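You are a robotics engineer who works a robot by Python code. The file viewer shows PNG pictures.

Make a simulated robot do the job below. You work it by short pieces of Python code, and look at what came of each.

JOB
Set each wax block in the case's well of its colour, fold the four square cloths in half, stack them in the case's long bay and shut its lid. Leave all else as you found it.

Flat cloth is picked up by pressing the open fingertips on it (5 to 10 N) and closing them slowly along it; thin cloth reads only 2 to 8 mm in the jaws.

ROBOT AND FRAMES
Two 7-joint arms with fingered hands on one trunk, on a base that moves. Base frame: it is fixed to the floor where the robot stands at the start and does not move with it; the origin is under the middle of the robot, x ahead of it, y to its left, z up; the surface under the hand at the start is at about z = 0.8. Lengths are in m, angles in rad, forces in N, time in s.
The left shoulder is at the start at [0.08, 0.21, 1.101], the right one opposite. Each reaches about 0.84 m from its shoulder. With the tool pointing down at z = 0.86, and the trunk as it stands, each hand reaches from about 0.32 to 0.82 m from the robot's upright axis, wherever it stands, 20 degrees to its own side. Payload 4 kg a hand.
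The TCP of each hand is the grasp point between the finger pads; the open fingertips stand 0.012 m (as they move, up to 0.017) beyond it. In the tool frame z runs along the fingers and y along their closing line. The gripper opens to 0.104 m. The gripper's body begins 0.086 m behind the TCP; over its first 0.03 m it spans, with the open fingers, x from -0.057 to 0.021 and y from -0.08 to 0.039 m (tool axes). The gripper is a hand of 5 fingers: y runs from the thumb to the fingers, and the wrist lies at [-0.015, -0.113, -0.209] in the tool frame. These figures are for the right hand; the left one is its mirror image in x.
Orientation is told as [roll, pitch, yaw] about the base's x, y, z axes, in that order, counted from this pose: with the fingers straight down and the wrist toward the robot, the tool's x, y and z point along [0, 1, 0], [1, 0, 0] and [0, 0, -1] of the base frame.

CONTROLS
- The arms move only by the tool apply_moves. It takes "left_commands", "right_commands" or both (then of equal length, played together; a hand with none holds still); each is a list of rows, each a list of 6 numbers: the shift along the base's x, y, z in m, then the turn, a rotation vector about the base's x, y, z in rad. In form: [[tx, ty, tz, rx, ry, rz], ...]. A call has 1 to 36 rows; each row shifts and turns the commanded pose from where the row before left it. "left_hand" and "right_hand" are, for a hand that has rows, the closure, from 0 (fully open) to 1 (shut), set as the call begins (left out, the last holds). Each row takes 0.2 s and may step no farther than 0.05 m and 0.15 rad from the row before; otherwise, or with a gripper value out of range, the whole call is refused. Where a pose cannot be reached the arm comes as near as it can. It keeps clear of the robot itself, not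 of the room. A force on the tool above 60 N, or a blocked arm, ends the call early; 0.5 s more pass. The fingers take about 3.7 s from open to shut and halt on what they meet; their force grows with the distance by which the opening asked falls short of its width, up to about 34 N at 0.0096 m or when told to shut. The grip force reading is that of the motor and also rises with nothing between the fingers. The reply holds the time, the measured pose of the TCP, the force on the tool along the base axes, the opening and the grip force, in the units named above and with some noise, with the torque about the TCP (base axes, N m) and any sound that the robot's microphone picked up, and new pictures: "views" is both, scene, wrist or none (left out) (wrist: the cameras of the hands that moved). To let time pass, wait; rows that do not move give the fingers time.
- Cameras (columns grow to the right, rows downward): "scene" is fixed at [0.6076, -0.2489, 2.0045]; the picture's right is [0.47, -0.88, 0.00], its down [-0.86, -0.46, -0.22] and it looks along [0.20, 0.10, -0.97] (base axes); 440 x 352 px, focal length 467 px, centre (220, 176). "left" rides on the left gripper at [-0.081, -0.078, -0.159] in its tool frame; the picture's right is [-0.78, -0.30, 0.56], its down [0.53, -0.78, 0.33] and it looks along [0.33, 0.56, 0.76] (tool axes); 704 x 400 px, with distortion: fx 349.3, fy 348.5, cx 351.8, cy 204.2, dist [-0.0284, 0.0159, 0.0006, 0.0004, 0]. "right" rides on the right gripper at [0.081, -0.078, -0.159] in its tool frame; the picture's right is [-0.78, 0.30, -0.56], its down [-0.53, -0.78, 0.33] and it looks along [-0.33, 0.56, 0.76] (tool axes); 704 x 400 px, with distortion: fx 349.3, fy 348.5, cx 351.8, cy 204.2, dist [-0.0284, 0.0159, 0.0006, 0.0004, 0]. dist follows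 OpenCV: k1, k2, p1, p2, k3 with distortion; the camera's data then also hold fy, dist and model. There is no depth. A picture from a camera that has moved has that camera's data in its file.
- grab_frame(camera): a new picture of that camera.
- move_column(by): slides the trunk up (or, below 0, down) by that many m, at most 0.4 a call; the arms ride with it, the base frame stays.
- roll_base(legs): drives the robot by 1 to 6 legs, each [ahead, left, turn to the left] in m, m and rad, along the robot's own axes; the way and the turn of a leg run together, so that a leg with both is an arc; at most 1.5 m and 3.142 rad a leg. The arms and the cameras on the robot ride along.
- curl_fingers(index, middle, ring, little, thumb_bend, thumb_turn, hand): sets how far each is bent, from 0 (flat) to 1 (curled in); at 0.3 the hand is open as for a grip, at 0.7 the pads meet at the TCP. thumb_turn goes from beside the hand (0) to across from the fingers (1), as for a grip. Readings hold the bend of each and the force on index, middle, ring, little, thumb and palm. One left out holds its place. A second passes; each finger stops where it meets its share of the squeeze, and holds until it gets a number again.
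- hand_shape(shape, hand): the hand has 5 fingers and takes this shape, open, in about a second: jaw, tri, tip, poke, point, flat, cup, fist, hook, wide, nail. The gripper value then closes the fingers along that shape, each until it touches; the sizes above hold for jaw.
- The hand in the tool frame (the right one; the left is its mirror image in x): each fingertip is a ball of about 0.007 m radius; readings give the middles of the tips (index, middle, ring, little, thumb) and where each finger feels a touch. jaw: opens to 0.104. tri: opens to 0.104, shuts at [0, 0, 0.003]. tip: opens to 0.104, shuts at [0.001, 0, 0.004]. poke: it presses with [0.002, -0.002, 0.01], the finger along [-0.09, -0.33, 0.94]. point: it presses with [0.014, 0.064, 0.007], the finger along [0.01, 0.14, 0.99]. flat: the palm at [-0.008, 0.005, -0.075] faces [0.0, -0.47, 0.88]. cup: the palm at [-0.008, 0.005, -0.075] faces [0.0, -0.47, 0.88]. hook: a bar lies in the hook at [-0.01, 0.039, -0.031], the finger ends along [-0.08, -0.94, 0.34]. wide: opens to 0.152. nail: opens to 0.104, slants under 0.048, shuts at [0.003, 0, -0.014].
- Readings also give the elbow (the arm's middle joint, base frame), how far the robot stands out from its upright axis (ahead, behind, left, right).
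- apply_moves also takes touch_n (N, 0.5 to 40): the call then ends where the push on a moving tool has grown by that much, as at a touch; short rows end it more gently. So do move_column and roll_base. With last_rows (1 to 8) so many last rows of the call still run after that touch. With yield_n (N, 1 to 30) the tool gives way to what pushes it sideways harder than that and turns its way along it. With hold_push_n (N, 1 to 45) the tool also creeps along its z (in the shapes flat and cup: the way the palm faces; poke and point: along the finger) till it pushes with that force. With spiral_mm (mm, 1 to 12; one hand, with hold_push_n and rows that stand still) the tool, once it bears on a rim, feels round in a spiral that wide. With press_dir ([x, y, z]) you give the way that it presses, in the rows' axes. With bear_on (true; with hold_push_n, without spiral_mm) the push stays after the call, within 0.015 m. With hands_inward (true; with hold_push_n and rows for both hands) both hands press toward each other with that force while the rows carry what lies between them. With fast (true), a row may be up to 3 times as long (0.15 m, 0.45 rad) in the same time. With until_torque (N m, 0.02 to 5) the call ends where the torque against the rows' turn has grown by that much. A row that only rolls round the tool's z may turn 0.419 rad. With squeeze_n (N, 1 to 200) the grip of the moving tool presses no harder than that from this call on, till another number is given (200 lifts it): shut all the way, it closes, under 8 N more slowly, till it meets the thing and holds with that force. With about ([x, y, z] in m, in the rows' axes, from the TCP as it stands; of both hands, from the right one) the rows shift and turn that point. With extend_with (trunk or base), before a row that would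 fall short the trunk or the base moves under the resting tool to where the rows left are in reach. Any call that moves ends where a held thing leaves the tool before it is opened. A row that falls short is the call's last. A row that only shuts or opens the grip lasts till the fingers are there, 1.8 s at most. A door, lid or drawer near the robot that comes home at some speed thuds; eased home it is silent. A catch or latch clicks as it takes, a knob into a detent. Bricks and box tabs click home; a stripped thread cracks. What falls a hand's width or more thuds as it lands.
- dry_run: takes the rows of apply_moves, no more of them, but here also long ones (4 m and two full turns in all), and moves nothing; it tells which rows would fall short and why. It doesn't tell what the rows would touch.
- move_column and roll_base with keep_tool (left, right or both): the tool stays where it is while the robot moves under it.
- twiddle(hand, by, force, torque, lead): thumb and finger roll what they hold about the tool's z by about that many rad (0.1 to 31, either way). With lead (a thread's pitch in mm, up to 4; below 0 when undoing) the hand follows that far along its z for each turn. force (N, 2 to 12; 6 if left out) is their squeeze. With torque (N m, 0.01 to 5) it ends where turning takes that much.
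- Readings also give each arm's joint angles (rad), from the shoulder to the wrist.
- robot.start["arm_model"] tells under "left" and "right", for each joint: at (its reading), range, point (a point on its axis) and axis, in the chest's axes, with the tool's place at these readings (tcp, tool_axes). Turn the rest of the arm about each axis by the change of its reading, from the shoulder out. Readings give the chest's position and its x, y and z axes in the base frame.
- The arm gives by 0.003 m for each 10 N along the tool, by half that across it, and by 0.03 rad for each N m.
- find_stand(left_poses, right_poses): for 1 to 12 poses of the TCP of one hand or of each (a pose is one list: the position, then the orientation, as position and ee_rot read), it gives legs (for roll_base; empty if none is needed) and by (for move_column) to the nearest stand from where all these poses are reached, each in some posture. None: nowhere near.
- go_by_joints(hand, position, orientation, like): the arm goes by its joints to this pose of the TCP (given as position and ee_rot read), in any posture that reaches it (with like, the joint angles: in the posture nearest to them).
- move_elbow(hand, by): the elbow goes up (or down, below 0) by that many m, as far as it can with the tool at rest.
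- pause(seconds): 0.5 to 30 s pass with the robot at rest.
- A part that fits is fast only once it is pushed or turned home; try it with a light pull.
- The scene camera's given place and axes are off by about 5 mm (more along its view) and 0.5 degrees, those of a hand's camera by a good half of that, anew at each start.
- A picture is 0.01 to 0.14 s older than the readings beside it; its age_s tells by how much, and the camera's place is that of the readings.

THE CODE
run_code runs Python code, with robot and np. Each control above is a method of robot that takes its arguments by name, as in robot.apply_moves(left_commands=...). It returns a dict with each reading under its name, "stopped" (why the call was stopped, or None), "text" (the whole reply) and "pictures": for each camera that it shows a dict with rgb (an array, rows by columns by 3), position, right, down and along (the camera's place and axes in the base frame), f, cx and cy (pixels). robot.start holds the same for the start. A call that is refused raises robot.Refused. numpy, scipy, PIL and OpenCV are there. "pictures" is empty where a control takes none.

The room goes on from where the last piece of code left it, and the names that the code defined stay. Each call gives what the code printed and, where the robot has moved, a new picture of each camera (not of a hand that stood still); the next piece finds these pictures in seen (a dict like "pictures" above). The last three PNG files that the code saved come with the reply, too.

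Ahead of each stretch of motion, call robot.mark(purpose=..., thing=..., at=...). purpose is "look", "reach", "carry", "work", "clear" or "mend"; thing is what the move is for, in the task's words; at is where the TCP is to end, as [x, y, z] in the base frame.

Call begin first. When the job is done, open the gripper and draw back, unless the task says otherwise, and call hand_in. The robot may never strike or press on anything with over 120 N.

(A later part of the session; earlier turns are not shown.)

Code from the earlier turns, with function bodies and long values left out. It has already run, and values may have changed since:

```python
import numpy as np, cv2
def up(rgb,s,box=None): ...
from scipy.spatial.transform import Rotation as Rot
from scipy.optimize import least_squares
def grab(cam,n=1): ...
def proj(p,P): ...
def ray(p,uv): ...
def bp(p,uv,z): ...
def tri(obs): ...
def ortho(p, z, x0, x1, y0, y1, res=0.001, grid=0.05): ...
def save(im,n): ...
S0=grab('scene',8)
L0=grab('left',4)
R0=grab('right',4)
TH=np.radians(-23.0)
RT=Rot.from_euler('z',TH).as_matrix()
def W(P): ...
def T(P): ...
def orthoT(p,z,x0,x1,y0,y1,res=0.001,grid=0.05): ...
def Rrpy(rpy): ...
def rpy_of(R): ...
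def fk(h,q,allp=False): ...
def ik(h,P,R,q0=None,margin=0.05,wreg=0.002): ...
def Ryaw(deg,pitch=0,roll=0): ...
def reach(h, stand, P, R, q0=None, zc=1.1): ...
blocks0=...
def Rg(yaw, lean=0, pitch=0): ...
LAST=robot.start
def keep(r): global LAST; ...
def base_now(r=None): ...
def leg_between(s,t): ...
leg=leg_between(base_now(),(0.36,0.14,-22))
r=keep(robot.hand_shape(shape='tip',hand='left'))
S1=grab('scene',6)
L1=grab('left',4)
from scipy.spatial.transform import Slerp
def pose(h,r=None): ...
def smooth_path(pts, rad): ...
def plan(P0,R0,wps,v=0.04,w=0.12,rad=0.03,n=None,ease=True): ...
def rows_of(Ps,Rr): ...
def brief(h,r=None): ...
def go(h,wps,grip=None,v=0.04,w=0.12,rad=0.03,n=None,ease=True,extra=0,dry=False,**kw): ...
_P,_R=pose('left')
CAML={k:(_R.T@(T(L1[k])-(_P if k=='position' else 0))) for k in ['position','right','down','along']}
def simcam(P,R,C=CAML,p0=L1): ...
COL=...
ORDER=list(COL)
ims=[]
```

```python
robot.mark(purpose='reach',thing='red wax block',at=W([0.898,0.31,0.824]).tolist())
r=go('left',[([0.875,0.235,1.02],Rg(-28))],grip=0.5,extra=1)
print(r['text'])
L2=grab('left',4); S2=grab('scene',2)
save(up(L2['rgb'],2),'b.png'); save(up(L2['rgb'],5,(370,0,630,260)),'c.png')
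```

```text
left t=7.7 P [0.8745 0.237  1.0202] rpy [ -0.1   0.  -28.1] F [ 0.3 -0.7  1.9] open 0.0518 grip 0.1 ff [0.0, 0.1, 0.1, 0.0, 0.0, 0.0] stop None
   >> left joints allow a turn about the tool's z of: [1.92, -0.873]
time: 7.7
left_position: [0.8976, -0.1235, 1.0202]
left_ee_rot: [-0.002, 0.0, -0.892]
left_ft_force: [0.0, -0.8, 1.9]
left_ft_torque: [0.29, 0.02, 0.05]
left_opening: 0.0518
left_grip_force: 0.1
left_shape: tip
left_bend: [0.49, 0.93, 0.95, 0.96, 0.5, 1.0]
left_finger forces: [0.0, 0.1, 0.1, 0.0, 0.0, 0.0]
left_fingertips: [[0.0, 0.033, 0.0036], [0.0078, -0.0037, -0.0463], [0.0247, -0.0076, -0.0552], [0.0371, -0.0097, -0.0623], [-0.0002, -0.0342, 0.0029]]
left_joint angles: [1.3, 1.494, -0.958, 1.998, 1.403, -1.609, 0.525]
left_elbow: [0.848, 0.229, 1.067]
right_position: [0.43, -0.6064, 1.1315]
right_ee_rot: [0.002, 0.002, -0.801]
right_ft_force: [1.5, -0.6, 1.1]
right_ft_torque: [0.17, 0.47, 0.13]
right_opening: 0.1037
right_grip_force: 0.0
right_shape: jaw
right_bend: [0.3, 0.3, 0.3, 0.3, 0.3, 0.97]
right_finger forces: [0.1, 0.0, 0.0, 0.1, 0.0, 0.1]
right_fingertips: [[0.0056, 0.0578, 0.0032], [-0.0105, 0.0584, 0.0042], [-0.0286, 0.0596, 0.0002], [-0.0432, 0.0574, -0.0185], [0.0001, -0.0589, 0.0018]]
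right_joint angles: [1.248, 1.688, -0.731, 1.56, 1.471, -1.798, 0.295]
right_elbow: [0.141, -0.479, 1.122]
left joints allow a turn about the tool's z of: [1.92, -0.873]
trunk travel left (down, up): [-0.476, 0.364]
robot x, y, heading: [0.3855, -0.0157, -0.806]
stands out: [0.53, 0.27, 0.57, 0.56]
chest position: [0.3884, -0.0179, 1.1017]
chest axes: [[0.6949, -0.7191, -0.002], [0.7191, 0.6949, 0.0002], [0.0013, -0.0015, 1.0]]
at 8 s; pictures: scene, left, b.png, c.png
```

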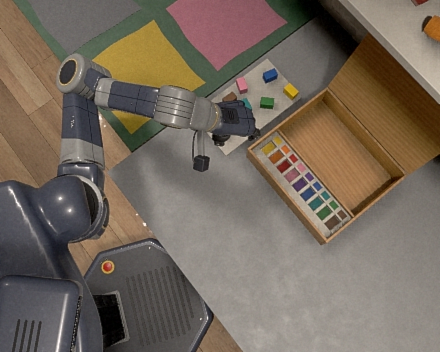

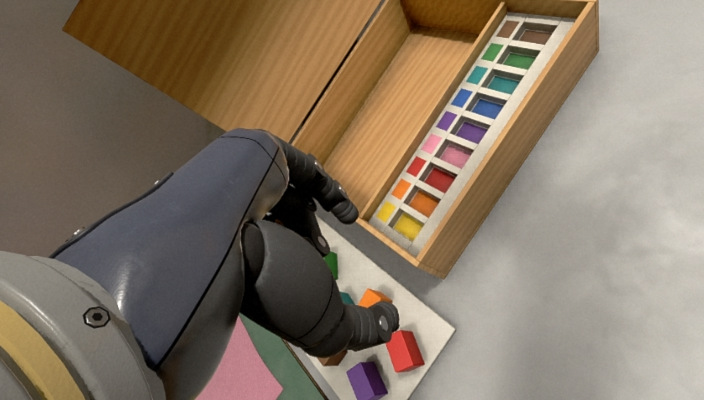

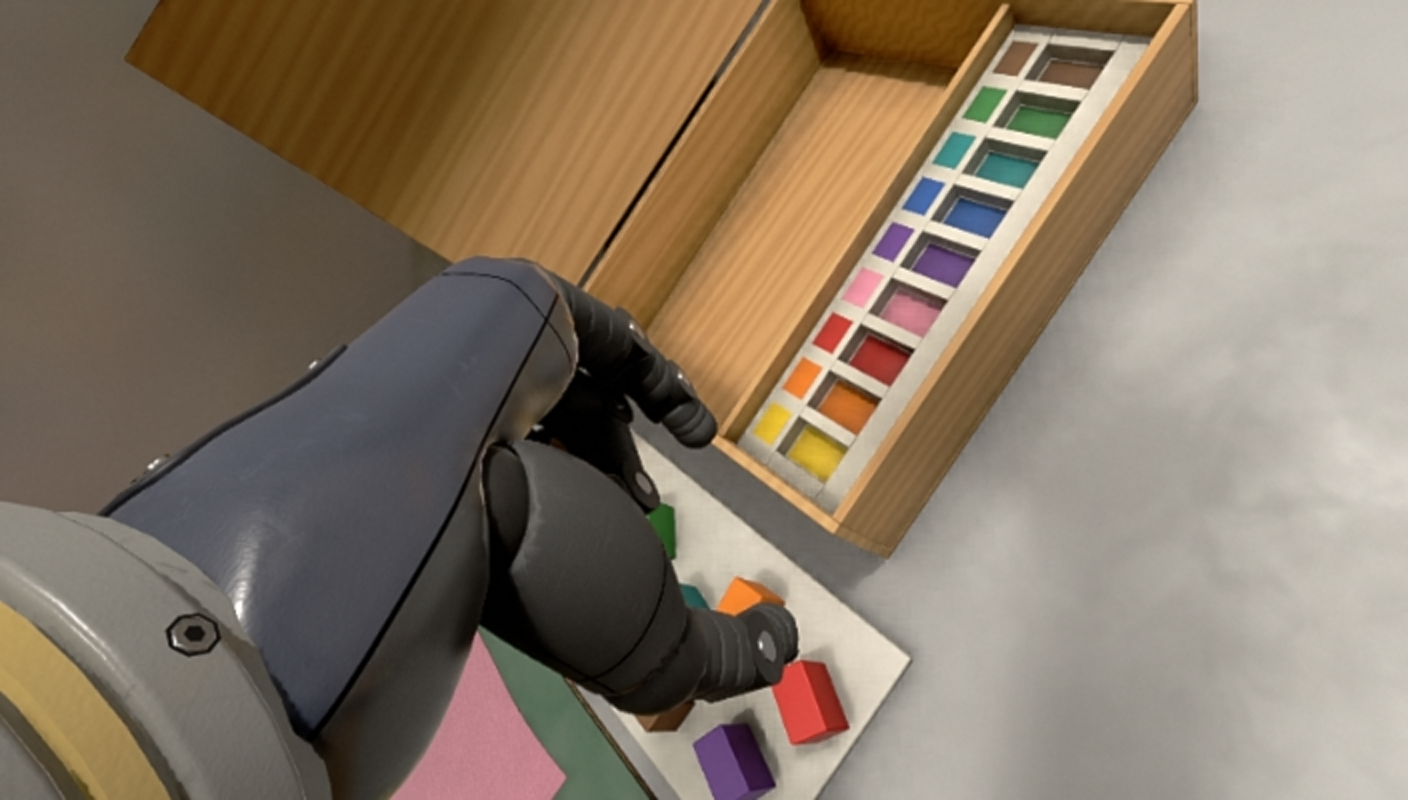

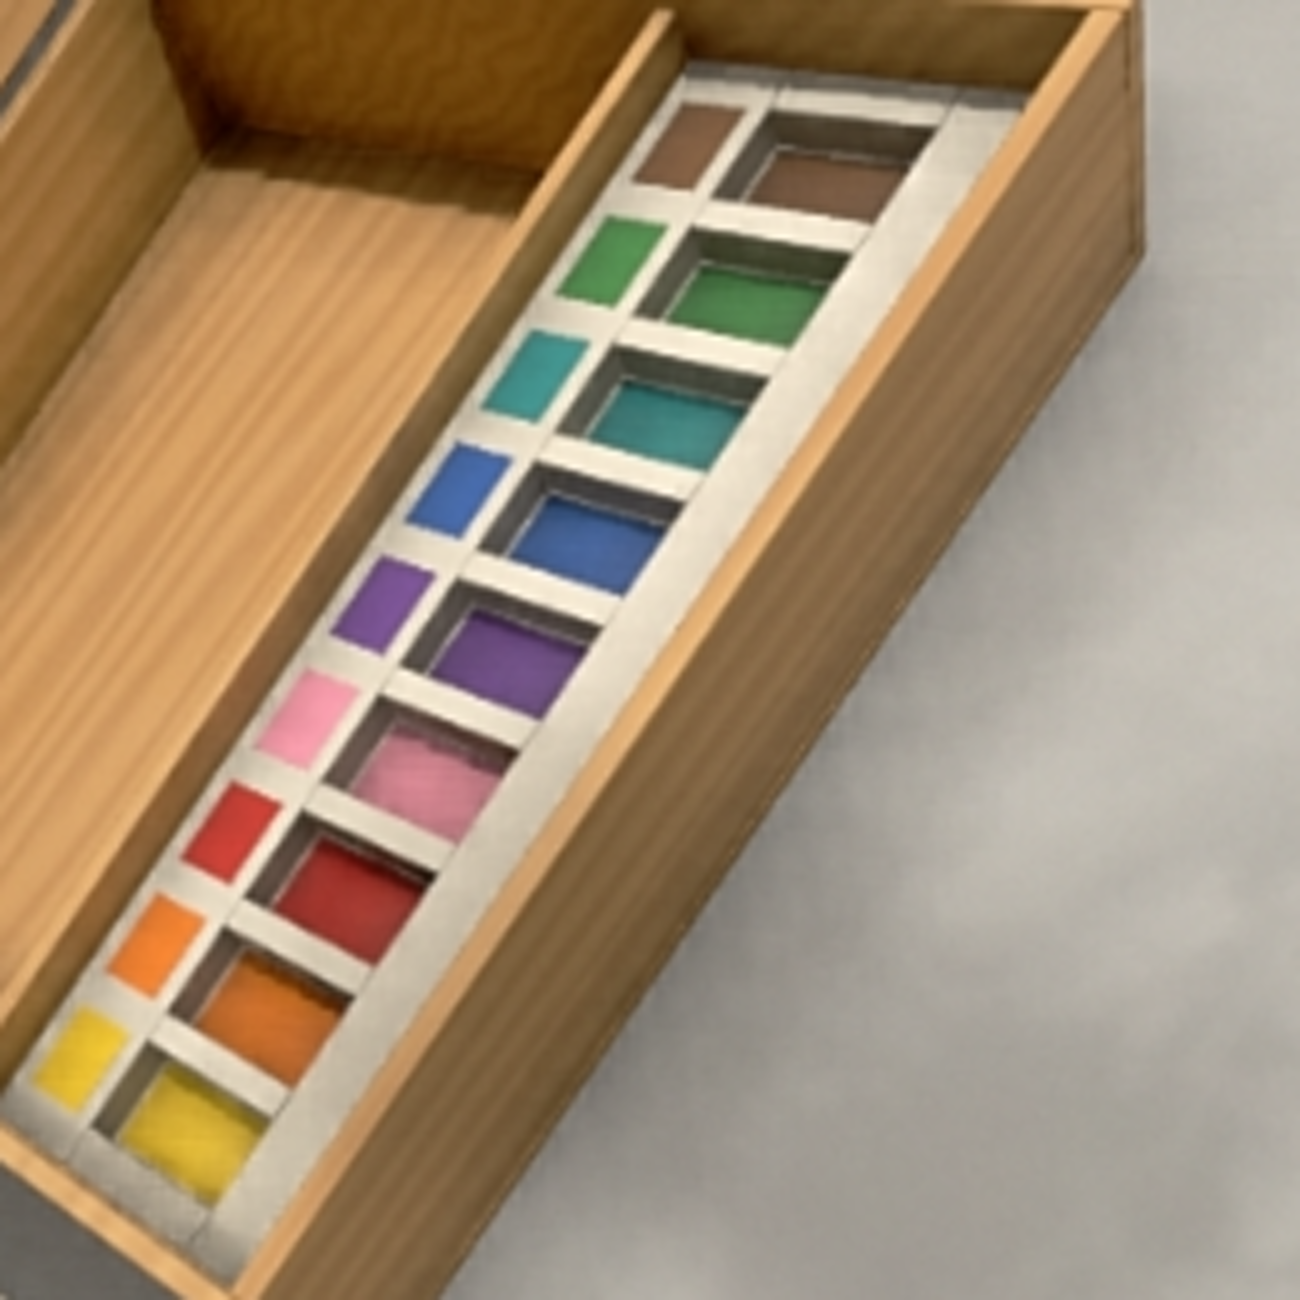

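```python
def px(x,y,s,o=(0,0)): return (o[0]+(x+.5)/s-.5,o[1]+(y+.5)/s-.5)
a2=lambda x,y:px(x,y,5,(370,0)); a1=lambda x,y:px(x,y,6,(290,150)); h2=lambda x,y:px(x,y,2); a0=lambda x,y:px(x,y,6,(360,0)); s0=lambda x,y:px(x,y,6,(180,40))
pts={'brFR':[(L2,a2(770,110)),(L1,a1(858,537))],'brNR':[(L2,a2(937,127)),(L1,a1(962,622))],'brFL':[(L2,a2(708,198)),(L1,a1(803,607))],'brNL':[(L2,a2(872,226)),(L1,a1(905,695))],
'puFR':[(L2,a2(457,578)),(L1,a1(570,900))],'puNR':[(L2,a2(600,628)),(L1,a1(658,995))],'puFL':[(L2,a2(398,665)),(L1,a1(518,965))],'puNL':[(L2,a2(540,720)),(L1,a1(605,1062))],
'yeFL':[(L2,a2(92,1125)),(L1,a1(246,1303)),(L0,a0(641,128))],'yeNL':[(L2,a2(213,1208)),(L1,a1(325,1407))],
'brFRbottom':[(L2,a2(778,146)),(L1,a1(860,556))],
'rimFL':[(L2,h2(836,533)),(L0,a0(590,265))],'footFL':[(L2,h2(889,556)),(L0,a0(662,415))],'rimFR':[(L2,a2(1132,3)),(L1,a1(1074,633))],'footFR':[(L2,a2(1146,254)),(L1,a1(1156,692))],
'divR':[(L2,a2(672,12)),(L1,a1(790,438))],'floorBR':[(L2,a2(222,130)),(L1,a1(497,232))],'card':[(L2,h2(911,659)),(L0,a0(565,548))],
'lidR':[(L1,h2(456,146)),(R0,h2(1032,1))]}
for k,o in pts.items():
    X,e=tri(o); print(k,T(X),e)
print('lid TL',[T(bp(L2,h2(125,61),z)) for z in (1.1,1.12,1.14)])
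print('lid TR',[T(bp(L1,h2(456,146),z)) for z in (1.1,1.12,1.14)])
```

```text
brFR [ 0.9851 -0.0599  0.8476] [array([-0.5, -0.1]), array([0.3, 0.2])]
brNR [ 0.9479 -0.0594  0.8483] [array([-0.6, -0.1]), array([0.4, 0.2])]
brFL [ 0.9854 -0.0363  0.8478] [array([-0.1, -0. ]), array([0.1, 0. ])]
brNL [ 0.9484 -0.0359  0.847 ] [array([-0.5, -0.1]), array([0.3, 0.1])]
puFR [0.9855 0.0649 0.8478] [array([-0.1, -0. ]), array([0.1, 0. ])]
puNR [0.9496 0.0652 0.8469] [array([-0.4, -0.1]), array([0.3, 0.1])]
puFL [0.986  0.0882 0.8475] [array([ 0., -0.]), array([ 0., -0.])]
puNL [0.9497 0.0881 0.8464] [array([-0.3, -0.1]), array([0.2, 0.1])]
yeFL [0.9855 0.213  0.8517] [array([-1.6, -0.1]), array([-1.6,  1. ]), array([2.4, 0.7])]
yeNL [0.952  0.2124 0.8426] [array([0.1, 0. ]), array([-0., -0.])]
brFRbottom [ 0.9833 -0.0562  0.8414] [array([-1.4, -0.4]), array([0.9, 0.5])]
rimFL [0.9101 0.2287 0.8837] [array([-0.5,  1.4]), array([ 0.7, -0.5])]
footFL [0.912  0.2284 0.8115] [array([-0.6,  1.8]), array([ 1. , -0.6])]
rimFR [ 0.9174 -0.0745  0.8671] [array([-0.2, -0. ]), array([0.1, 0. ])]
footFR [ 0.9163 -0.0746  0.7969] [array([-0.7, -0.2]), array([0.4, 0.3])]
divR [ 1.0111 -0.0698  0.8629] [array([-0.2, -0. ]), array([0.1, 0. ])]
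floorBR [ 1.1745 -0.0638  0.8102] [array([-0.8, -0.2]), array([0.6, 0.2])]
card [0.8731 0.2636 0.8121] [array([-0.6,  1.2]), array([ 0.7, -0.3])]
lidR [ 1.4359 -0.0614  1.0553] [array([-0.9,  7.8]), array([5.9, 2.8])]
lid TL [array([1.6339, 0.2452, 1.1   ]), array([1.4122, 0.2343, 1.12  ]), array([1.1905, 0.2235, 1.14  ])]
lid TR [array([ 1.3465, -0.0754,  1.1   ]), array([ 1.299 , -0.0757,  1.12  ]), array([ 1.2514, -0.076 ,  1.14  ])]
at 8 s; pictures: none, as the robot has not moved
```

```python
c=[T(bp(L2,h2(*p),0.833)) for p in [(802,660),(828,737),(792,745),(772,685)]]; print(np.array(c))
r=go('left',[([0.897,0.312,0.93],Rg(-35))],extra=1)
L3=grab('left',4)
save(up(L3['rgb'],2),'b.png'); save(up(L3['rgb'],5,(290,140,550,400)),'c.png')
print(r['left_joint angles'],r['chest position'])
```

```text
[[0.9115 0.2951 0.833 ]
 [0.8788 0.3145 0.833 ]
 [0.8911 0.3305 0.833 ]
 [0.9174 0.3158 0.833 ]]
left t=9.0 P [0.8968 0.3121 0.9299] rpy [  0.1   0.  -34.9] F [-0.  -2.3  1.8] open 0.0518 grip 0.0 ff [0.0, 0.0, 0.1, 0.1, 0.0, 0.0] stop None
   >> left joints allow a turn about the tool's z of: [2.269, -1.745]
[1.546, 1.199, -1.117, 1.93, 1.323, -1.459, 0.021] [0.3883, -0.0177, 1.0998]
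at 9 s; pictures: scene, left, b.png, c.png
```

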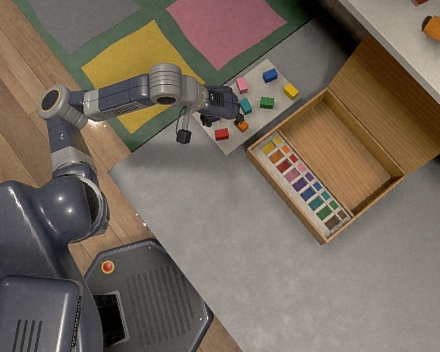

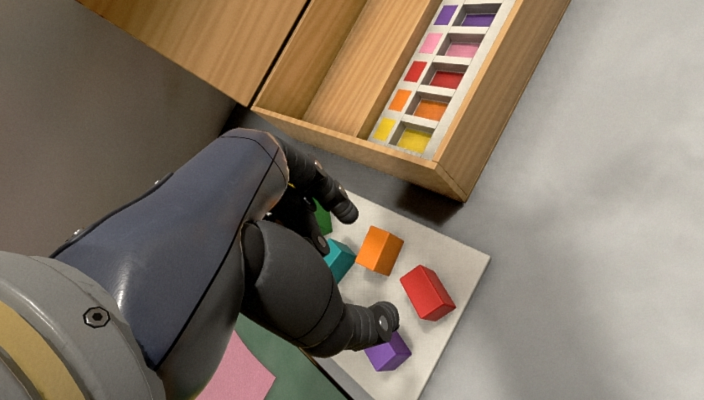

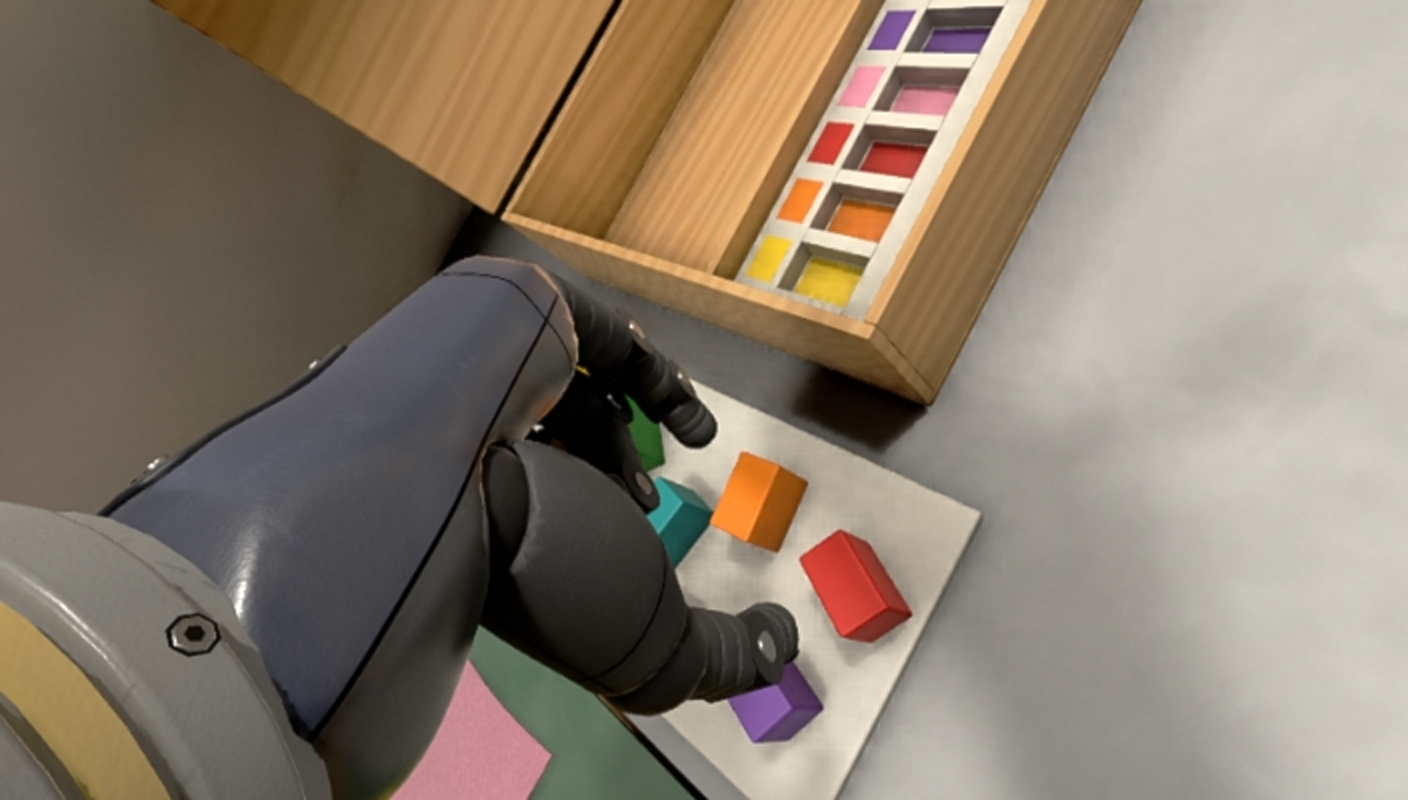

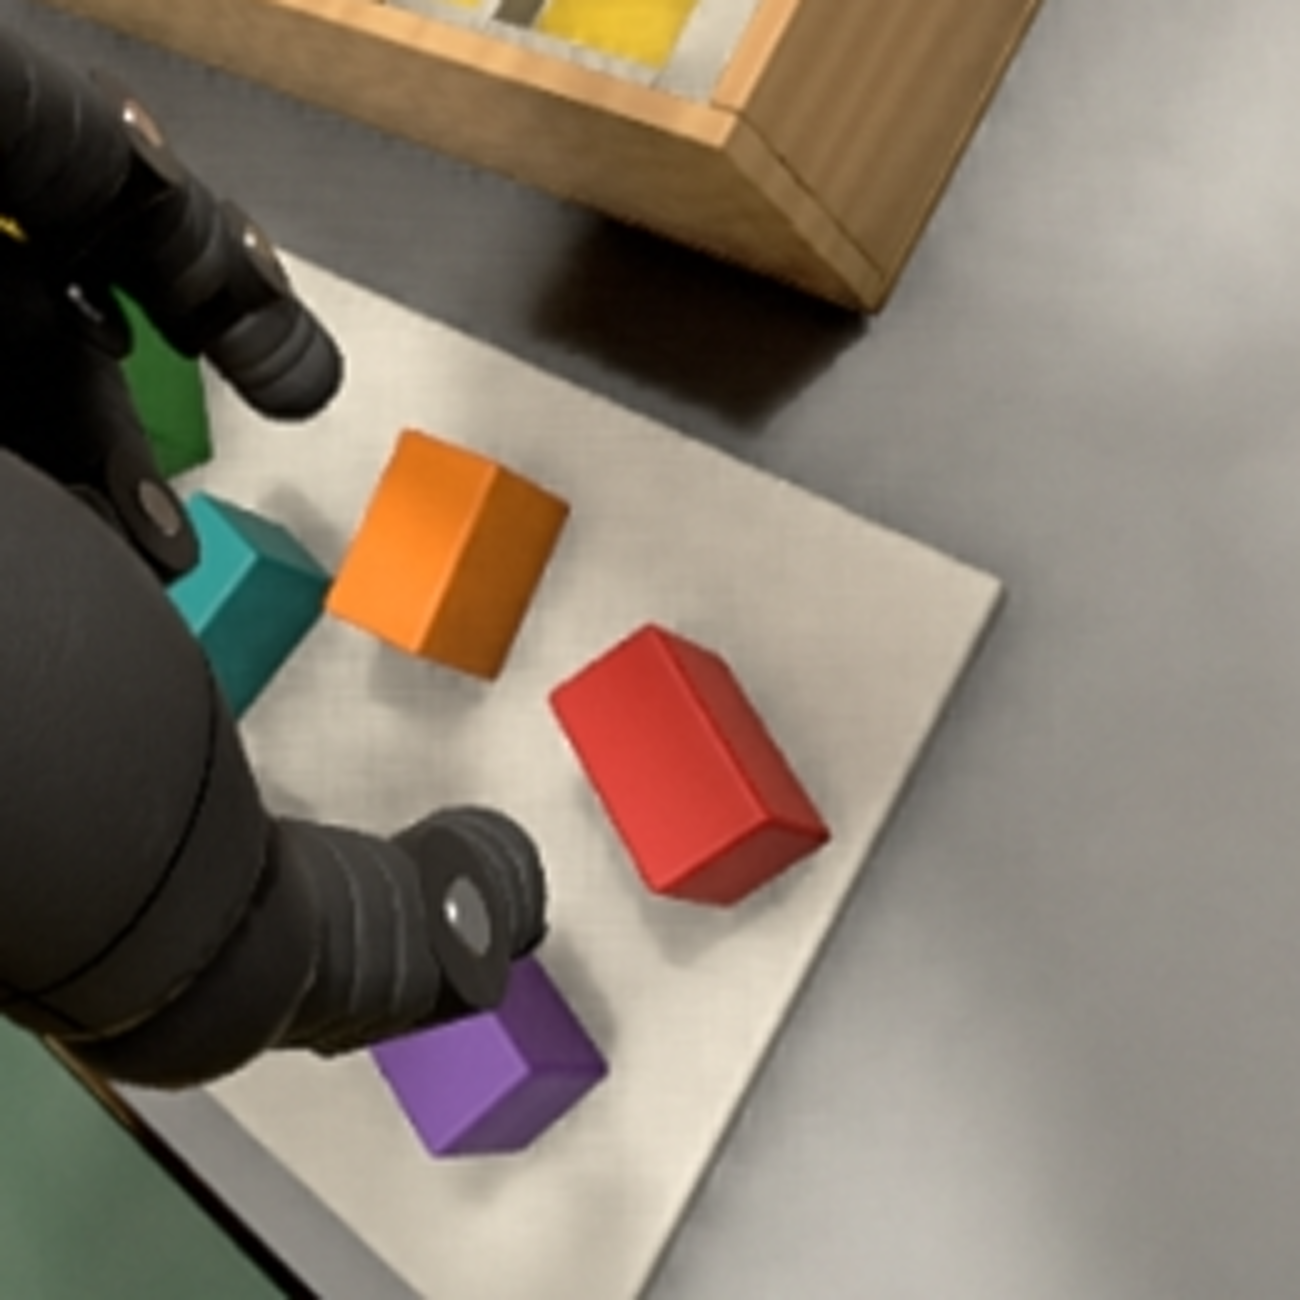

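```python
from scipy.ndimage import map_coordinates, gaussian_filter
from scipy.spatial import ConvexHull
PAR=dict(ca=0.967,cl=0.0765,cy=0.0,zi=0.847,wl=0.037,ww=0.023,pitch=0.0312,lo=0.0305,ll=0.016,lw=0.021,zr=0.872,fr=-0.052,bk=0.212,hw=0.152,wt=0.006,zt=0.80,
  ka=1.003,kl=0.332,ky=0.0,kL=0.26,kW=0.145,zk=0.803,bL=0.034,bW=0.019,bH=0.027)
b0={'red':(0.898,0.313,-35),'purple':(0.912,0.368,-22),'brown':(0.977,0.378,3),'pink':(1.028,0.388,68),'teal':(0.999,0.335,78),'orange':(0.958,0.305,-85),'green':(1.05,0.306,-42),'blue':(1.107,0.361,-17),'yellow':(1.12,0.293,-85)}
for n,(a,l,y) in b0.items(): PAR[n+'_a']=a;PAR[n+'_l']=l;PAR[n+'_y']=np.radians(y)
for c in ['left','scene','right']:
    for k in range(6): PAR[c+str(k)]=0.
IMG={}
def addimg(name,p,cam,blocks,wells=ORDER,case=True):
    IMG[name]=dict(p=p,cam=cam,blocks=list(blocks),wells=list(wells),case=case,f=gaussian_filter(p['rgb'].astype(float),(0.5,0.5,0)))
    for k in range(6): PAR.setdefault(name+'_%d'%k,0.)
def cam(p,c,name=None,P=None):
    P=P or PAR
    e=np.array([P[c+str(k)] for k in range(6)])
    if name: e=e+np.array([P[name+'_%d'%k] for k in range(6)])
    M=np.array([p['right'],p['down'],p['along']],float).T
    u,_,vt=np.linalg.svd(M); M=u@vt
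    q=dict(p); q['position']=T(np.array(p['position'])+M@e[3:]); M=M@Rot.from_rotvec(e[:3]).as_matrix()
    q['right'],q['down'],q['along']=T(M[:,0]),T(M[:,1]),T(M[:,2]); return q   # camera in the table frame
def rz(y): c,s=np.cos(y),np.sin(y); return np.array([[c,-s,0],[s,c,0],[0,0,1]])
def rect(c,y,L,Wd): return np.array(c)+np.array([[L,Wd,0],[L,-Wd,0],[-L,-Wd,0],[-L,Wd,0]])*0.5@rz(y).T
def casept(X,P=None):
    P=P or PAR; return np.array([P['ca'],P['cl'],0])+np.asarray(X,float)@rz(P['cy']).T
def well(n,P=None):
    P=P or PAR; return casept([0,(4-ORDER.index(n))*P['pitch'],P['zi']],P)
def box(n,P=None):
    P=P or PAR; t=rect([P[n+'_a'],P[n+'_l'],P['zk']+P['bH']],P[n+'_y'],P['bL'],P['bW']); return np.vstack([t,t-[0,0,P['bH']]])
BE=[(0,1),(1,2),(2,3),(3,0),(4,5),(5,6),(6,7),(7,4),(0,4),(1,5),(2,6),(3,7)]
BF=[(0,1,2,3),(4,5,6,7),(0,1,5,4),(1,2,6,5),(2,3,7,6),(3,0,4,7)]
def segs(P):
    S={}
    for n in ORDER:
        c=well(n,P); r=rect(c,P['cy'],P['wl'],P['ww']); r2=rect(c+rz(P['cy'])@[P['lo'],0,0],P['cy'],P['ll'],P['lw']); b=box(n,P)
        for i in range(4): S['w',n,i]=(r[i],r[(i+1)%4]); S['lab',n,i]=(r2[i],r2[(i+1)%4])
        for i,(u,v) in enumerate(BE): S['b',n,i]=(b[u],b[v])
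    k=rect([P['ka'],P['kl'],P['zk']],P['ky'],P['kL'],P['kW'])
    for i in range(4): S['k',0,i]=(k[i],k[(i+1)%4])
    f,bk,hw,wt=P['fr'],P['bk'],P['hw'],P['wt']
    o=casept([[bk,hw,P['zr']],[bk,-hw,P['zr']],[f,-hw,P['zr']],[f,hw,P['zr']]],P); inn=casept([[bk-wt,hw-wt,P['zr']],[bk-wt,-hw+wt,P['zr']],[f+wt,-hw+wt,P['zr']],[f+wt,hw-wt,P['zr']]],P)
    ft=o.copy(); ft[:,2]=P['zt']
    for i in range(4): S['ro',0,i]=(o[i],o[(i+1)%4]); S['ri',0,i]=(inn[i],inn[(i+1)%4])
    S['ft',0,2]=(ft[2],ft[3])
    return S
def hit_box(o,X,lo,hi,c,y):
    R=rz(y); a=(o-c)@R; d=(X-o)@R
    with np.errstate(all='ignore'):
        t0=(lo-a)/d; t1=(hi-a)/d
    tn=np.minimum(t0,t1).max(-1); tf=np.maximum(t0,t1).min(-1)
    return (tn<tf)&(tn<1-0.002/np.linalg.norm(d,axis=-1))&(tf>0)
def handmask(p,c):
    g=gaussian_filter(p['rgb'].astype(float),(1,1,0)); mx=g.max(2); mn=g.min(2)
    m=(((mx<100)&(mx-mn<22))|((mx<135)&(g[...,2]>g[...,0]+3)&(mx-mn<36))).astype(np.uint8)
    m=cv2.morphologyEx(m,cv2.MORPH_OPEN,np.ones((7,7),np.uint8))
    if c=='scene': return cv2.dilate(m,np.ones((3,3),np.uint8))>0
    n,lab=cv2.connectedComponents(m); ids=set([lab[290,280],lab[250,180],lab[190,295]] if c=='left' else [lab[290,423],lab[250,523],lab[190,408]])-{0}
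    m=np.isin(lab,list(ids)).astype(np.uint8); m=cv2.morphologyEx(m,cv2.MORPH_CLOSE,np.ones((11,11),np.uint8))
    poly=np.array([[0,250],[60,255],[230,128],[275,130],[290,180],[240,230],[245,310],[200,400],[0,400]])
    if c=='right': poly[:,0]=703-poly[:,0]
    cv2.fillPoly(m,[poly],1)
    return cv2.dilate(m,np.ones((7,7),np.uint8))>0
def measure(name,rng=3.):
    I=IMG[name]; q=cam(I['p'],I['cam'],name); S=segs(PAR); o=q['position']; P=PAR
    if 'mask' not in I: I['mask']=handmask(I['p'],I['cam'])
    H,Wd=I['mask'].shape; out=[]
    for key,(A,B) in S.items():
        if key[0]=='b' and key[1] not in I['blocks']: continue
        if key[0] in('w','lab') and key[1] not in I['wells']: continue
        if key[0] in('ro','ri','ft','k') and not I['case']: continue
        if key[0]=='w' and I['cam']!='left': continue
        if key[0]=='b':
            b=box(key[1]); u,v=BE[key[2]]; cc=b.mean(0)
            vis=[np.dot(b[list(F)].mean(0)-cc,o-b[list(F)].mean(0))>0 for F in BF if u in F and v in F]
            if sum(vis)!=1: continue
        ua,ub=proj(q,A),proj(q,B); Lp=np.linalg.norm(ub-ua)
        if Lp<3 or Lp>3000: continue
        ns=int(np.clip(Lp/4,2,14)); ts=np.linspace(0,1,ns+2)[1:-1]*0.84+0.08
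        X=A+ts[:,None]*(B-A); ok=np.ones(ns,bool)
        for n in I['blocks']:
            if not(key[0]=='b' and key[1]==n): ok&=~hit_box(o,X,np.array([-P['bL']/2-.002,-P['bW']/2-.002,0]),np.array([P['bL']/2+.002,P['bW']/2+.002,P['bH']+.002]),np.array([P[n+'_a'],P[n+'_l'],P['zk']]),P[n+'_y'])
        if key[0] in('w','lab','b','k'):
            for lo,hi in [([P['fr'],-P['hw'],P['zt']],[P['fr']+P['wt']+.001,P['hw'],P['zr']+.001]),([P['fr'],P['hw']-P['wt']-.001,P['zt']],[P['bk'],P['hw'],P['zr']+.001]),([P['fr'],-P['hw'],P['zt']],[P['bk'],-P['hw']+P['wt']+.001,P['zr']+.001])]:
                ok&=~hit_box(o,X,np.array(lo),np.array(hi),np.array([P['ca'],P['cl'],0]),P['cy'])
        U=proj(q,X); Dd=proj(q,X+(B-A)*0.01)-U; Dd/=np.linalg.norm(Dd,axis=1)[:,None]+1e-12; N=np.stack([-Dd[:,1],Dd[:,0]],1)
        ss=np.arange(-rng-1,rng+1.01,0.25)
        for t,u,nn,k_ in zip(ts,U,N,ok):
            if not k_ or not(3<u[0]<Wd-4 and 3<u[1]<H-4) or I['mask'][int(u[1]),int(u[0])]: continue
            pp=u+ss[:,None]*nn
            pr=np.stack([map_coordinates(I['f'][...,c],[pp[:,1],pp[:,0]],order=1,mode='nearest') for c in range(3)],1)
            g=np.linalg.norm(pr[4:]-pr[:-4],axis=1); s2=ss[2:-2]
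            j=np.argmax(g*np.exp(-0.5*(s2/(rng*1.2))**2))
            while 0<j<len(g)-1 and max(g[j-1],g[j+1])>g[j]: j+=1 if g[j+1]>g[j-1] else -1
            if j<2 or j>len(g)-3 or g[j]<12: continue
            a_,b_=max(0,j-4),min(len(g),j+5); wv=np.clip(g[a_:b_]-0.6*g[j],0,None); s=(wv*s2[a_:b_]).sum()/wv.sum()
            out.append((key,t,u+s*nn,nn))
    return out
def prior(k):
    if k[:-1] in('left','right'): return 0.004 if int(k[-1])<3 else 0.002
    if k[:-1]=='scene': return 0.01 if int(k[-1])<3 else 0.007
    if k[-2]=='_' and k[-1].isdigit(): return (0.0012 if int(k[-1])<3 else 0.0004)*(0.01 if k[0]=='S' else 1)
    return None
def fit(names,free,rngs=(3,2)):
    for rng in rngs:
        M={n:measure(n,rng) for n in names}; x0=np.array([PAR[k] for k in free])
        sg=np.array([prior(k) or (0.3 if k[-1]=='y' else 0.02) for k in free]); mu=np.array([0 if prior(k) else PAR[k] for k in free])
        pre={n:([m[0] for m in M[n]],np.array([m[1] for m in M[n]]),np.array([m[2] for m in M[n]]),np.array([m[3] for m in M[n]])) for n in names if M[n]}
        def res(x):
            P=dict(PAR); P.update(zip(free,x)); S=segs(P); out=[]
            for n,(ks,t,u,nn) in pre.items():
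                AB=np.array([S[k] for k in ks]); X=AB[:,0]+t[:,None]*(AB[:,1]-AB[:,0])
                e=((proj(cam(IMG[n]['p'],IMG[n]['cam'],n,P),X)-u)*nn).sum(1)/0.35
                out.append(np.sign(e)*np.sqrt(np.log1p(e*e))*0.7)
            return np.concatenate(out+[(x-mu)/sg])
        s=least_squares(res,x0,x_scale=np.minimum(sg,0.01),max_nfev=15); PAR.update(zip(free,s.x))
        print('rng',rng,{n:len(M[n]) for n in names},'cost/pt %.2f'%(2*s.cost/sum(len(M[n]) for n in names)))
    return dict(zip(free,np.sqrt(np.diag(np.linalg.inv(s.jac.T@s.jac)))))
def overlay(name,s=2,bx=None):
    I=IMG[name]; q=cam(I['p'],I['cam'],name); im=up(I['p']['rgb'],s,bx).copy(); o=np.array(bx[:2] if bx else (0,0))
    for key,(A,B) in segs(PAR).items():
        if key[0]=='b' and key[1] not in I['blocks']: continue
        U=(proj(q,A+np.linspace(0,1,8)[:,None]*(B-A))-o+.5)*s-.5
        if np.abs(U).max()<8000: cv2.polylines(im,[(U*16).astype(np.int32)],False,(0,255,255),1,cv2.LINE_AA,4)
    return im
addimg('S0',S0,'scene',ORDER); addimg('L0',L0,'left',ORDER); addimg('L1',L1,'left',ORDER); addimg('L2',L2,'left',ORDER); addimg('L3',L3,'left',ORDER); addimg('R0',R0,'right',[])
save(np.vstack([np.hstack([overlay('L3',2,(250,0,600,400)),overlay('L2',2,(280,0,630,400))])]),'a.png')
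save(np.hstack([overlay('S0',3,(180,40,420,260)),overlay('L0',3,(360,0,600,220))]),'b.png')
save(np.hstack([IMG['L3']['p']['rgb']*(~handmask(L3,'left'))[...,None],L2['rgb']*(~handmask(L2,'left'))[...,None]]),'c.png')
```

```text
at 9 s; pictures: a.png, b.png, c.png
```

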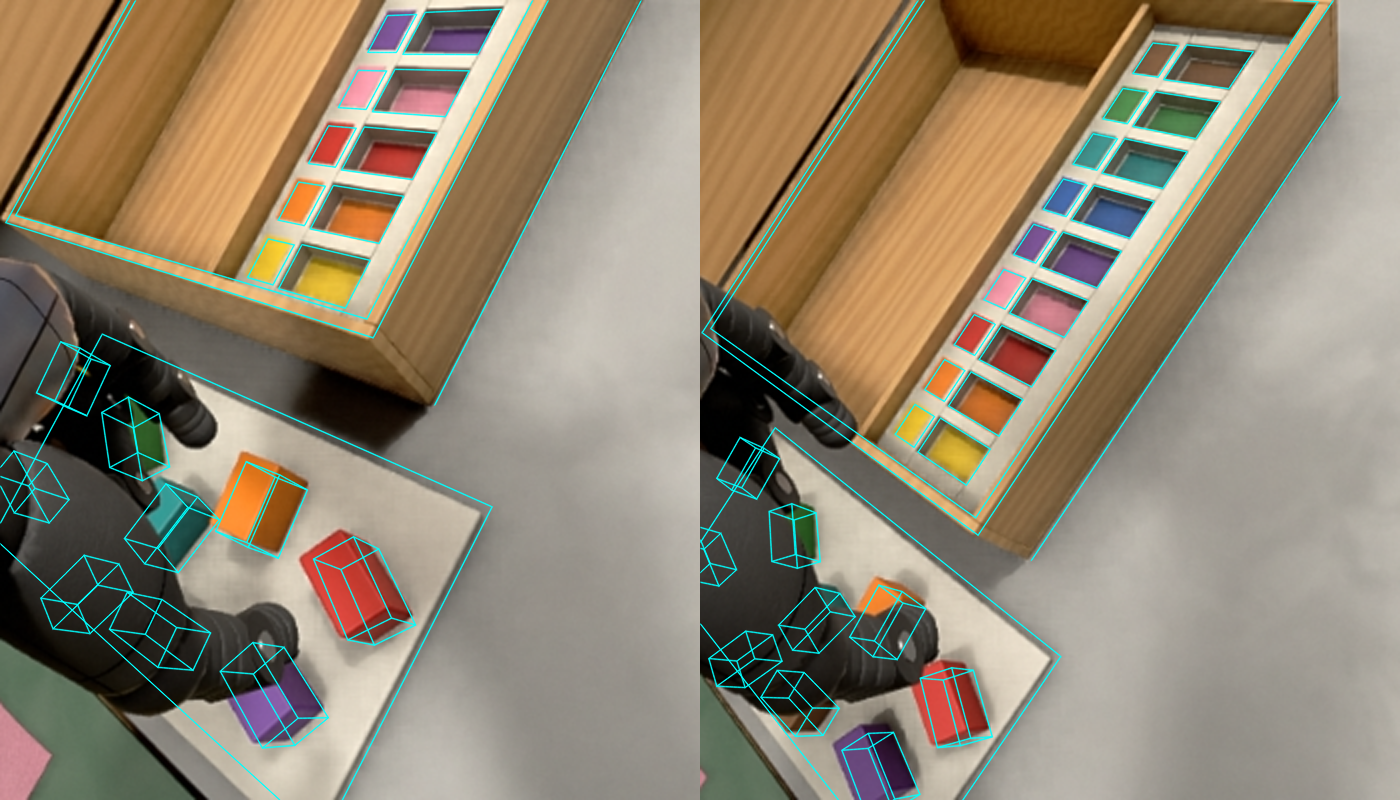

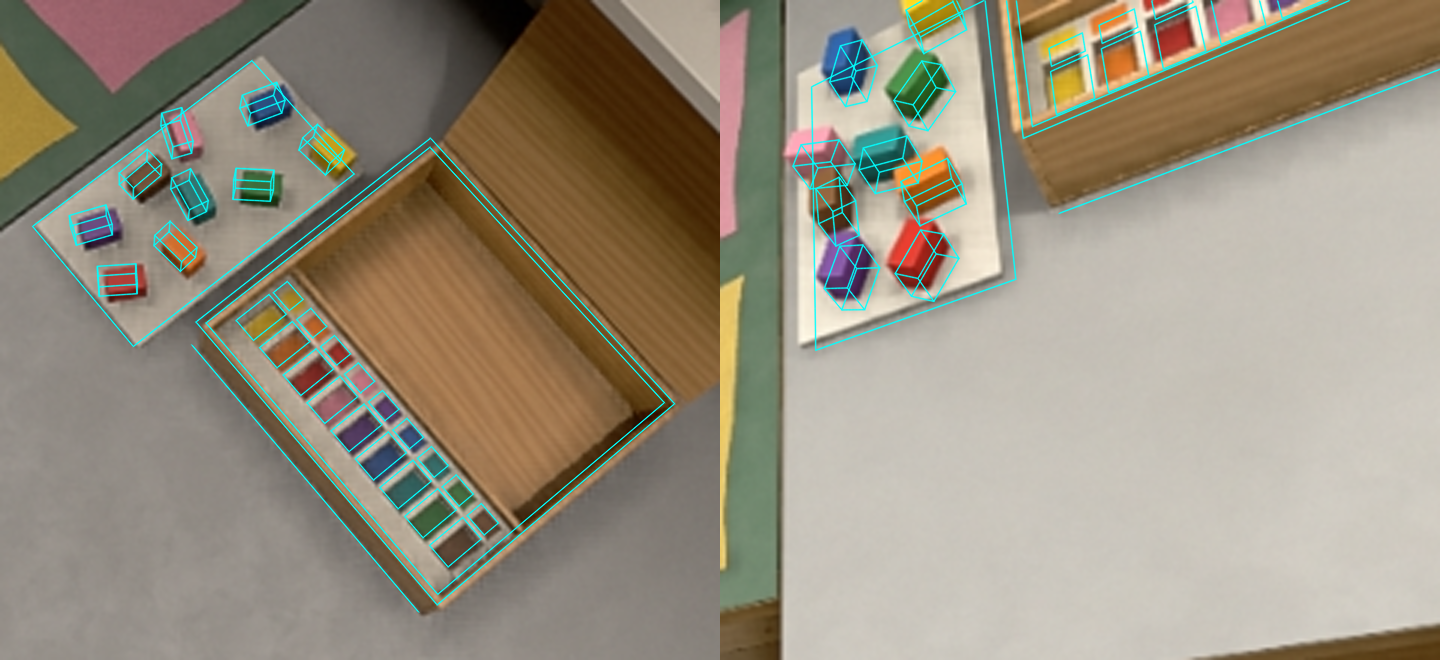

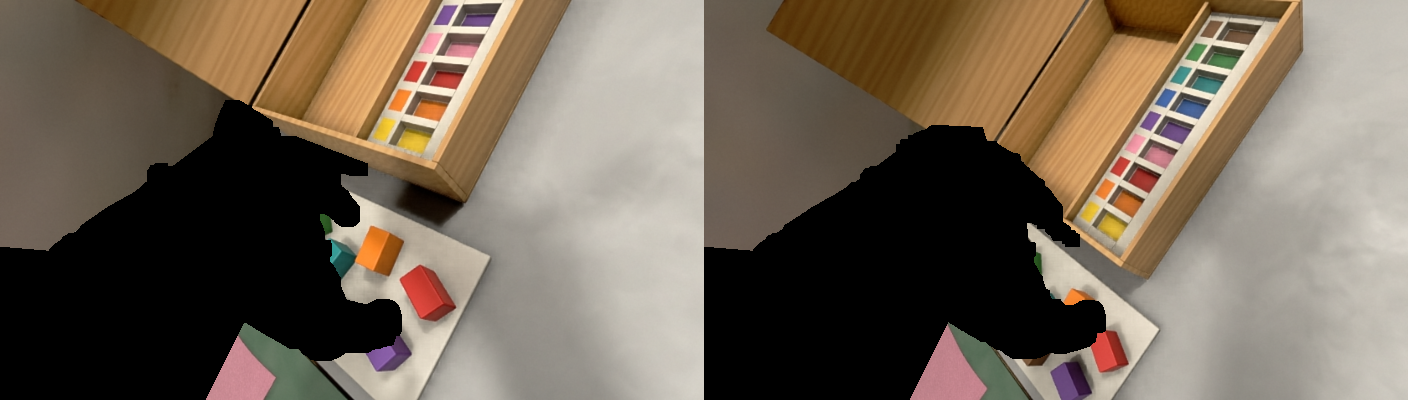

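```python
a3=lambda x,y:px(x,y,5,(290,140)); t3=lambda x,y:px(x,y,3)
obs={'card':[('L2',h2(911,659)),('L0',a0(565,548)),('L3',a3(1003,582)),('S0',s0(280,692))],
'card2':[('L0',a0(160,690)),('S0',s0(72,452))],'card3':[('L0',a0(156,148)),('S0',s0(525,112))],
'rimFL':[('L2',h2(836,533)),('L0',a0(590,265)),('L3',a3(722,148)),('S0',s0(405,652))],
'footFL':[('L2',h2(889,556)),('L0',a0(662,415)),('L3',a3(876,316))],
'rimFR':[('L2',a2(1132,3)),('L1',a1(1074,633)),('S0',s0(880,1218)),('R0',h2(691,248))],
'footFR':[('L2',a2(1146,254)),('L1',a1(1156,692)),('R0',h2(650,286)),('S0',s0(848,1230))],
'rimBR':[('L1',a1(402,116)),('S0',s0(1352,808)),('R0',h2(835,163))],'rimBL':[('L3',h2(501,218)),('S0',s0(886,288))],
'brFR':[('L2',a2(770,110)),('L1',a1(858,537))],'brNL':[('L2',a2(872,226)),('L1',a1(905,695))],
'puFL':[('L2',a2(398,665)),('L1',a1(518,965)),('L3',h2(903,52))],'puNL':[('L2',a2(540,720)),('L1',a1(605,1062)),('L3',h2(981,54))],
'yeFL':[('L2',a2(92,1125)),('L1',a1(246,1303)),('L0',a0(641,128)),('L3',h2(778,287))],
'redFR':[('L3',a3(653,622)),('L2',h2(802,660)),('L0',a0(425,440))],'redNL':[('L3',a3(654,893)),('L2',h2(792,745)),('L0',a0(335,522))],'redNRb':[('L3',a3(832,836)),('L2',h2(849,728)),('L0',a0(415,580))],
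'tab':[('S0',t3(323,517)),('L0',h2(762,478))],'y1':[('S0',t3(394,402)),('L0',h2(723,379))],'y2':[('S0',t3(617,248)),('L0',h2(737,183))],'p':[('S0',t3(862,67)),('L0',h2(739,6))]}
keys=list(obs); X0=np.array([T(tri([(IMG[n]['p'],u) for n,u in obs[k]])[0]) for k in keys])
camk=[c+str(k) for c in ['left','scene','right'] for k in range(6)]+[n+'_%d'%k for n in ['L0','L1','L2','L3'] for k in range(6)]
def res(x):
    P=dict(PAR); P.update(zip(camk,x)); X=x[len(camk):].reshape(-1,3); C={n:cam(I['p'],I['cam'],n,P) for n,I in IMG.items()}
    return np.concatenate([(proj(C[n],X[i])-u)/0.5 for i,k in enumerate(keys) for n,u in obs[k]]+[x[:len(camk)]/np.array([prior(k) for k in camk])])
s=least_squares(res,np.r_[np.zeros(len(camk)),X0.ravel()],loss='soft_l1',x_scale=0.002); PAR.update(zip(camk,s.x))
print(s.cost,s.x[:len(camk)].reshape(-1,6)); XX=dict(zip(keys,s.x[len(camk):].reshape(-1,3)))
for k in keys: print(k,XX[k],np.round([np.linalg.norm(proj(cam(IMG[n]['p'],IMG[n]['cam'],n),XX[k])-u) for n,u in obs[k]],1))
```

```text
21.203532345027813 [[-0.0045  0.0012  0.0032 -0.0008  0.0032 -0.0004]
 [ 0.0036 -0.0045  0.0027 -0.0042 -0.0029 -0.0062]
 [-0.0049  0.0008 -0.0016  0.0003  0.0033  0.0002]
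 [ 0.0001  0.0004  0.0001  0.0001 -0.     -0.    ]
 [-0.0007  0.0001  0.0002 -0.      0.0001  0.    ]
 [ 0.0001 -0.0002  0.0002 -0.0001  0.      0.    ]
 [ 0.0002 -0.0001 -0.0003 -0.     -0.     -0.    ]]
card [0.8742 0.2681 0.8014] [0.7 0.4 0.3 0.5]
card2 [0.8736 0.4159 0.8031] [0. 0.]
card3 [1.1436 0.4148 0.8024] [0. 0.]
rimFL [0.9154 0.2332 0.8697] [0.7 0.1 0.4 0.3]
footFL [0.917  0.233  0.7944] [0.6 0.5 0.2]
rimFR [ 0.9142 -0.069   0.8661] [0.2 0.3 0.8 0.3]
footFR [ 0.9129 -0.0691  0.7959] [0.3 0.1 0.2 0.9]
rimBR [ 1.1815 -0.07    0.869 ] [0.3 1.4 0.3]
rimBL [1.1853 0.2305 0.8698] [0.2 0.7]
brFR [ 0.9816 -0.0546  0.8465] [0.1 0.2]
brNL [ 0.9449 -0.0305  0.8461] [0. 0.]
puFL [0.9822 0.0933 0.8478] [0.2 0.3 0. ]
puNL [0.9455 0.0932 0.8467] [0.5 0.3 1. ]
yeFL [0.9829 0.217  0.8481] [0.4 0.2 0.5 0.3]
redFR [0.9086 0.2993 0.8345] [0.1 0.1 0.4]
redNL [0.8881 0.3342 0.8355] [0.2 0.2 1. ]
redNRb [0.8785 0.3162 0.8068] [0.2 0.2 0.5]
tab [0.5991 0.4341 0.7963] [0.2 0.2]
y1 [0.7127 0.4797 0.7978] [0.1 0.1]
y2 [0.9654 0.4687 0.795 ] [0.6 0.5]
p [1.2658 0.4683 0.794 ] [0. 0.]
at 9 s; pictures: none, as the robot has not moved
```

```python
PAR.update(ca=0.9635,cl=0.0815,zi=0.847,zr=0.868,zt=0.795,fr=-0.049,bk=0.219,hw=0.151,ka=1.0088,kl=0.3415,kL=0.27,kW=0.147,zk=0.803,bH=0.031)
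cs=cam(S0,'scene')
topc={'red':(250,556),'purple':(197,447),'brown':(295,347),'pink':(367,260),'teal':(390,388),'orange':(365,498),'green':(524,364),'blue':(540,203),'yellow':(667,300)}
for n,u in topc.items():
    X=bp(cs,s0(*u),0.834); PAR[n+'_a'],PAR[n+'_l']=X[:2]
BK=lambda ns:[n+s for n in ns for s in('_a','_l','_y')]
casek=['ca','cl','cy','zi','wl','ww','pitch','lo','ll','lw','zr','fr','bk','hw','wt','zt','ka','kl','ky','kL','kW','zk','bL','bW','bH']
import time; t0=time.time()
sd=fit(['S0','L0','L1','L2','L3','R0'],casek+BK(ORDER),rngs=(3,))
sd=fit(['S0','L0','L1','L2','L3','R0'],casek+BK(ORDER)+camk,rngs=(2.5,1.5))
print(time.time()-t0)
print({k:(round(PAR[k],4),round(sd[k],4)) for k in casek})
for n in ORDER: print(n,np.round([PAR[n+'_a'],PAR[n+'_l'],np.degrees(PAR[n+'_y'])],4),np.round([sd[n+'_a'],sd[n+'_l'],np.degrees(sd[n+'_y'])],4))
print(np.array([PAR[k] for k in camk]).reshape(-1,6)); print(np.array([sd[k] for k in camk[:6]]))
save(np.vstack([np.hstack([overlay('L3',2,(250,0,600,400)),overlay('L2',2,(280,0,630,400))])]),'a.png')
save(np.hstack([overlay('S0',6,(185,50,305,160)),overlay('L0',6,(370,0,490,110))]),'b.png')
```

```text
rng 3 {'S0': 359, 'L0': 248, 'L1': 267, 'L2': 502, 'L3': 427, 'R0': 134} cost/pt 0.28
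rng 2.5 {'S0': 368, 'L0': 236, 'L1': 261, 'L2': 512, 'L3': 423, 'R0': 146} cost/pt 0.19
rng 1.5 {'S0': 351, 'L0': 234, 'L1': 271, 'L2': 519, 'L3': 430, 'R0': 125} cost/pt 0.09
6.327296495437622
{'ca': (np.float64(0.964), np.float64(0.001)), 'cl': (np.float64(0.082), np.float64(0.001)), 'cy': (np.float64(-0.0076), np.float64(0.0018)), 'zi': (np.float64(0.8493), np.float64(0.0017)), 'wl': (np.float64(0.0375), np.float64(0.0001)), 'ww': (np.float64(0.0237), np.float64(0.0001)), 'pitch': (np.float64(0.0309), np.float64(0.0)), 'lo': (np.float64(0.029), np.float64(0.0001)), 'll': (np.float64(0.0204), np.float64(0.0001)), 'lw': (np.float64(0.0218), np.float64(0.0001)), 'zr': (np.float64(0.8724), np.float64(0.0017)), 'fr': (np.float64(-0.0498), np.float64(0.0002)), 'bk': (np.float64(0.2187), np.float64(0.0005)), 'hw': (np.float64(0.1516), np.float64(0.0002)), 'wt': (np.float64(0.0058), np.float64(0.0001)), 'zt': (np.float64(0.7981), np.float64(0.0018)), 'ka': (np.float64(1.0078), np.float64(0.0013)), 'kl': (np.float64(0.3414), np.float64(0.0013)), 'ky': (np.float64(-0.0045), np.float64(0.0024)), 'kL': (np.float64(0.2679), np.float64(0.0007)), 'kW': (np.float64(0.1482), np.float64(0.0004)), 'zk': (np.float64(0.8062), np.float64(0.0018)), 'bL': (np.float64(0.0351), np.float64(0.0001)), 'bW': (np.float64(0.021), np.float64(0.0002)), 'bH': (np.float64(0.0293), np.float64(0.0003))}
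yellow [  1.1216   0.2935 -85.2406] [0.0013 0.0014 3.0282]
orange [  0.9572   0.3064 -85.4767] [0.0012 0.0012 0.7219]
red [  0.8994   0.317  -28.9209] [0.0012 0.0012 0.5637]
pink [ 1.0302  0.3914 66.7179] [0.0014 0.0015 3.1968]
purple [  0.9136   0.3708 -19.9609] [0.0012 0.0013 0.8623]
blue [  1.1084   0.3646 -13.3334] [0.0014 0.0015 2.2831]
teal [ 0.9992  0.338  77.426 ] [0.0013 0.0013 1.8135]
green [  1.0503   0.3092 -45.0585] [0.0013 0.0013 1.3556]
brown [ 0.9781  0.3804 -1.2869] [0.0013 0.0014 1.8227]
[[-0.0041  0.0016  0.0015 -0.0017  0.0028 -0.0006]
 [ 0.0043 -0.0061  0.0012 -0.0012 -0.0027 -0.0022]
 [-0.0053  0.0017  0.0029 -0.0003  0.0038 -0.0009]
 [ 0.0008  0.0005  0.0004  0.0001 -0.0001 -0.0001]
 [-0.0008 -0.0002  0.0002 -0.0001  0.0002  0.0001]
 [-0.0004 -0.0002 -0.0002  0.     -0.     -0.    ]
 [ 0.0001  0.0001 -0.0002 -0.0001  0.     -0.    ]]
[0.0011 0.0013 0.0015 0.0012 0.0011 0.0014]
at 9 s; pictures: a.png, b.png
```

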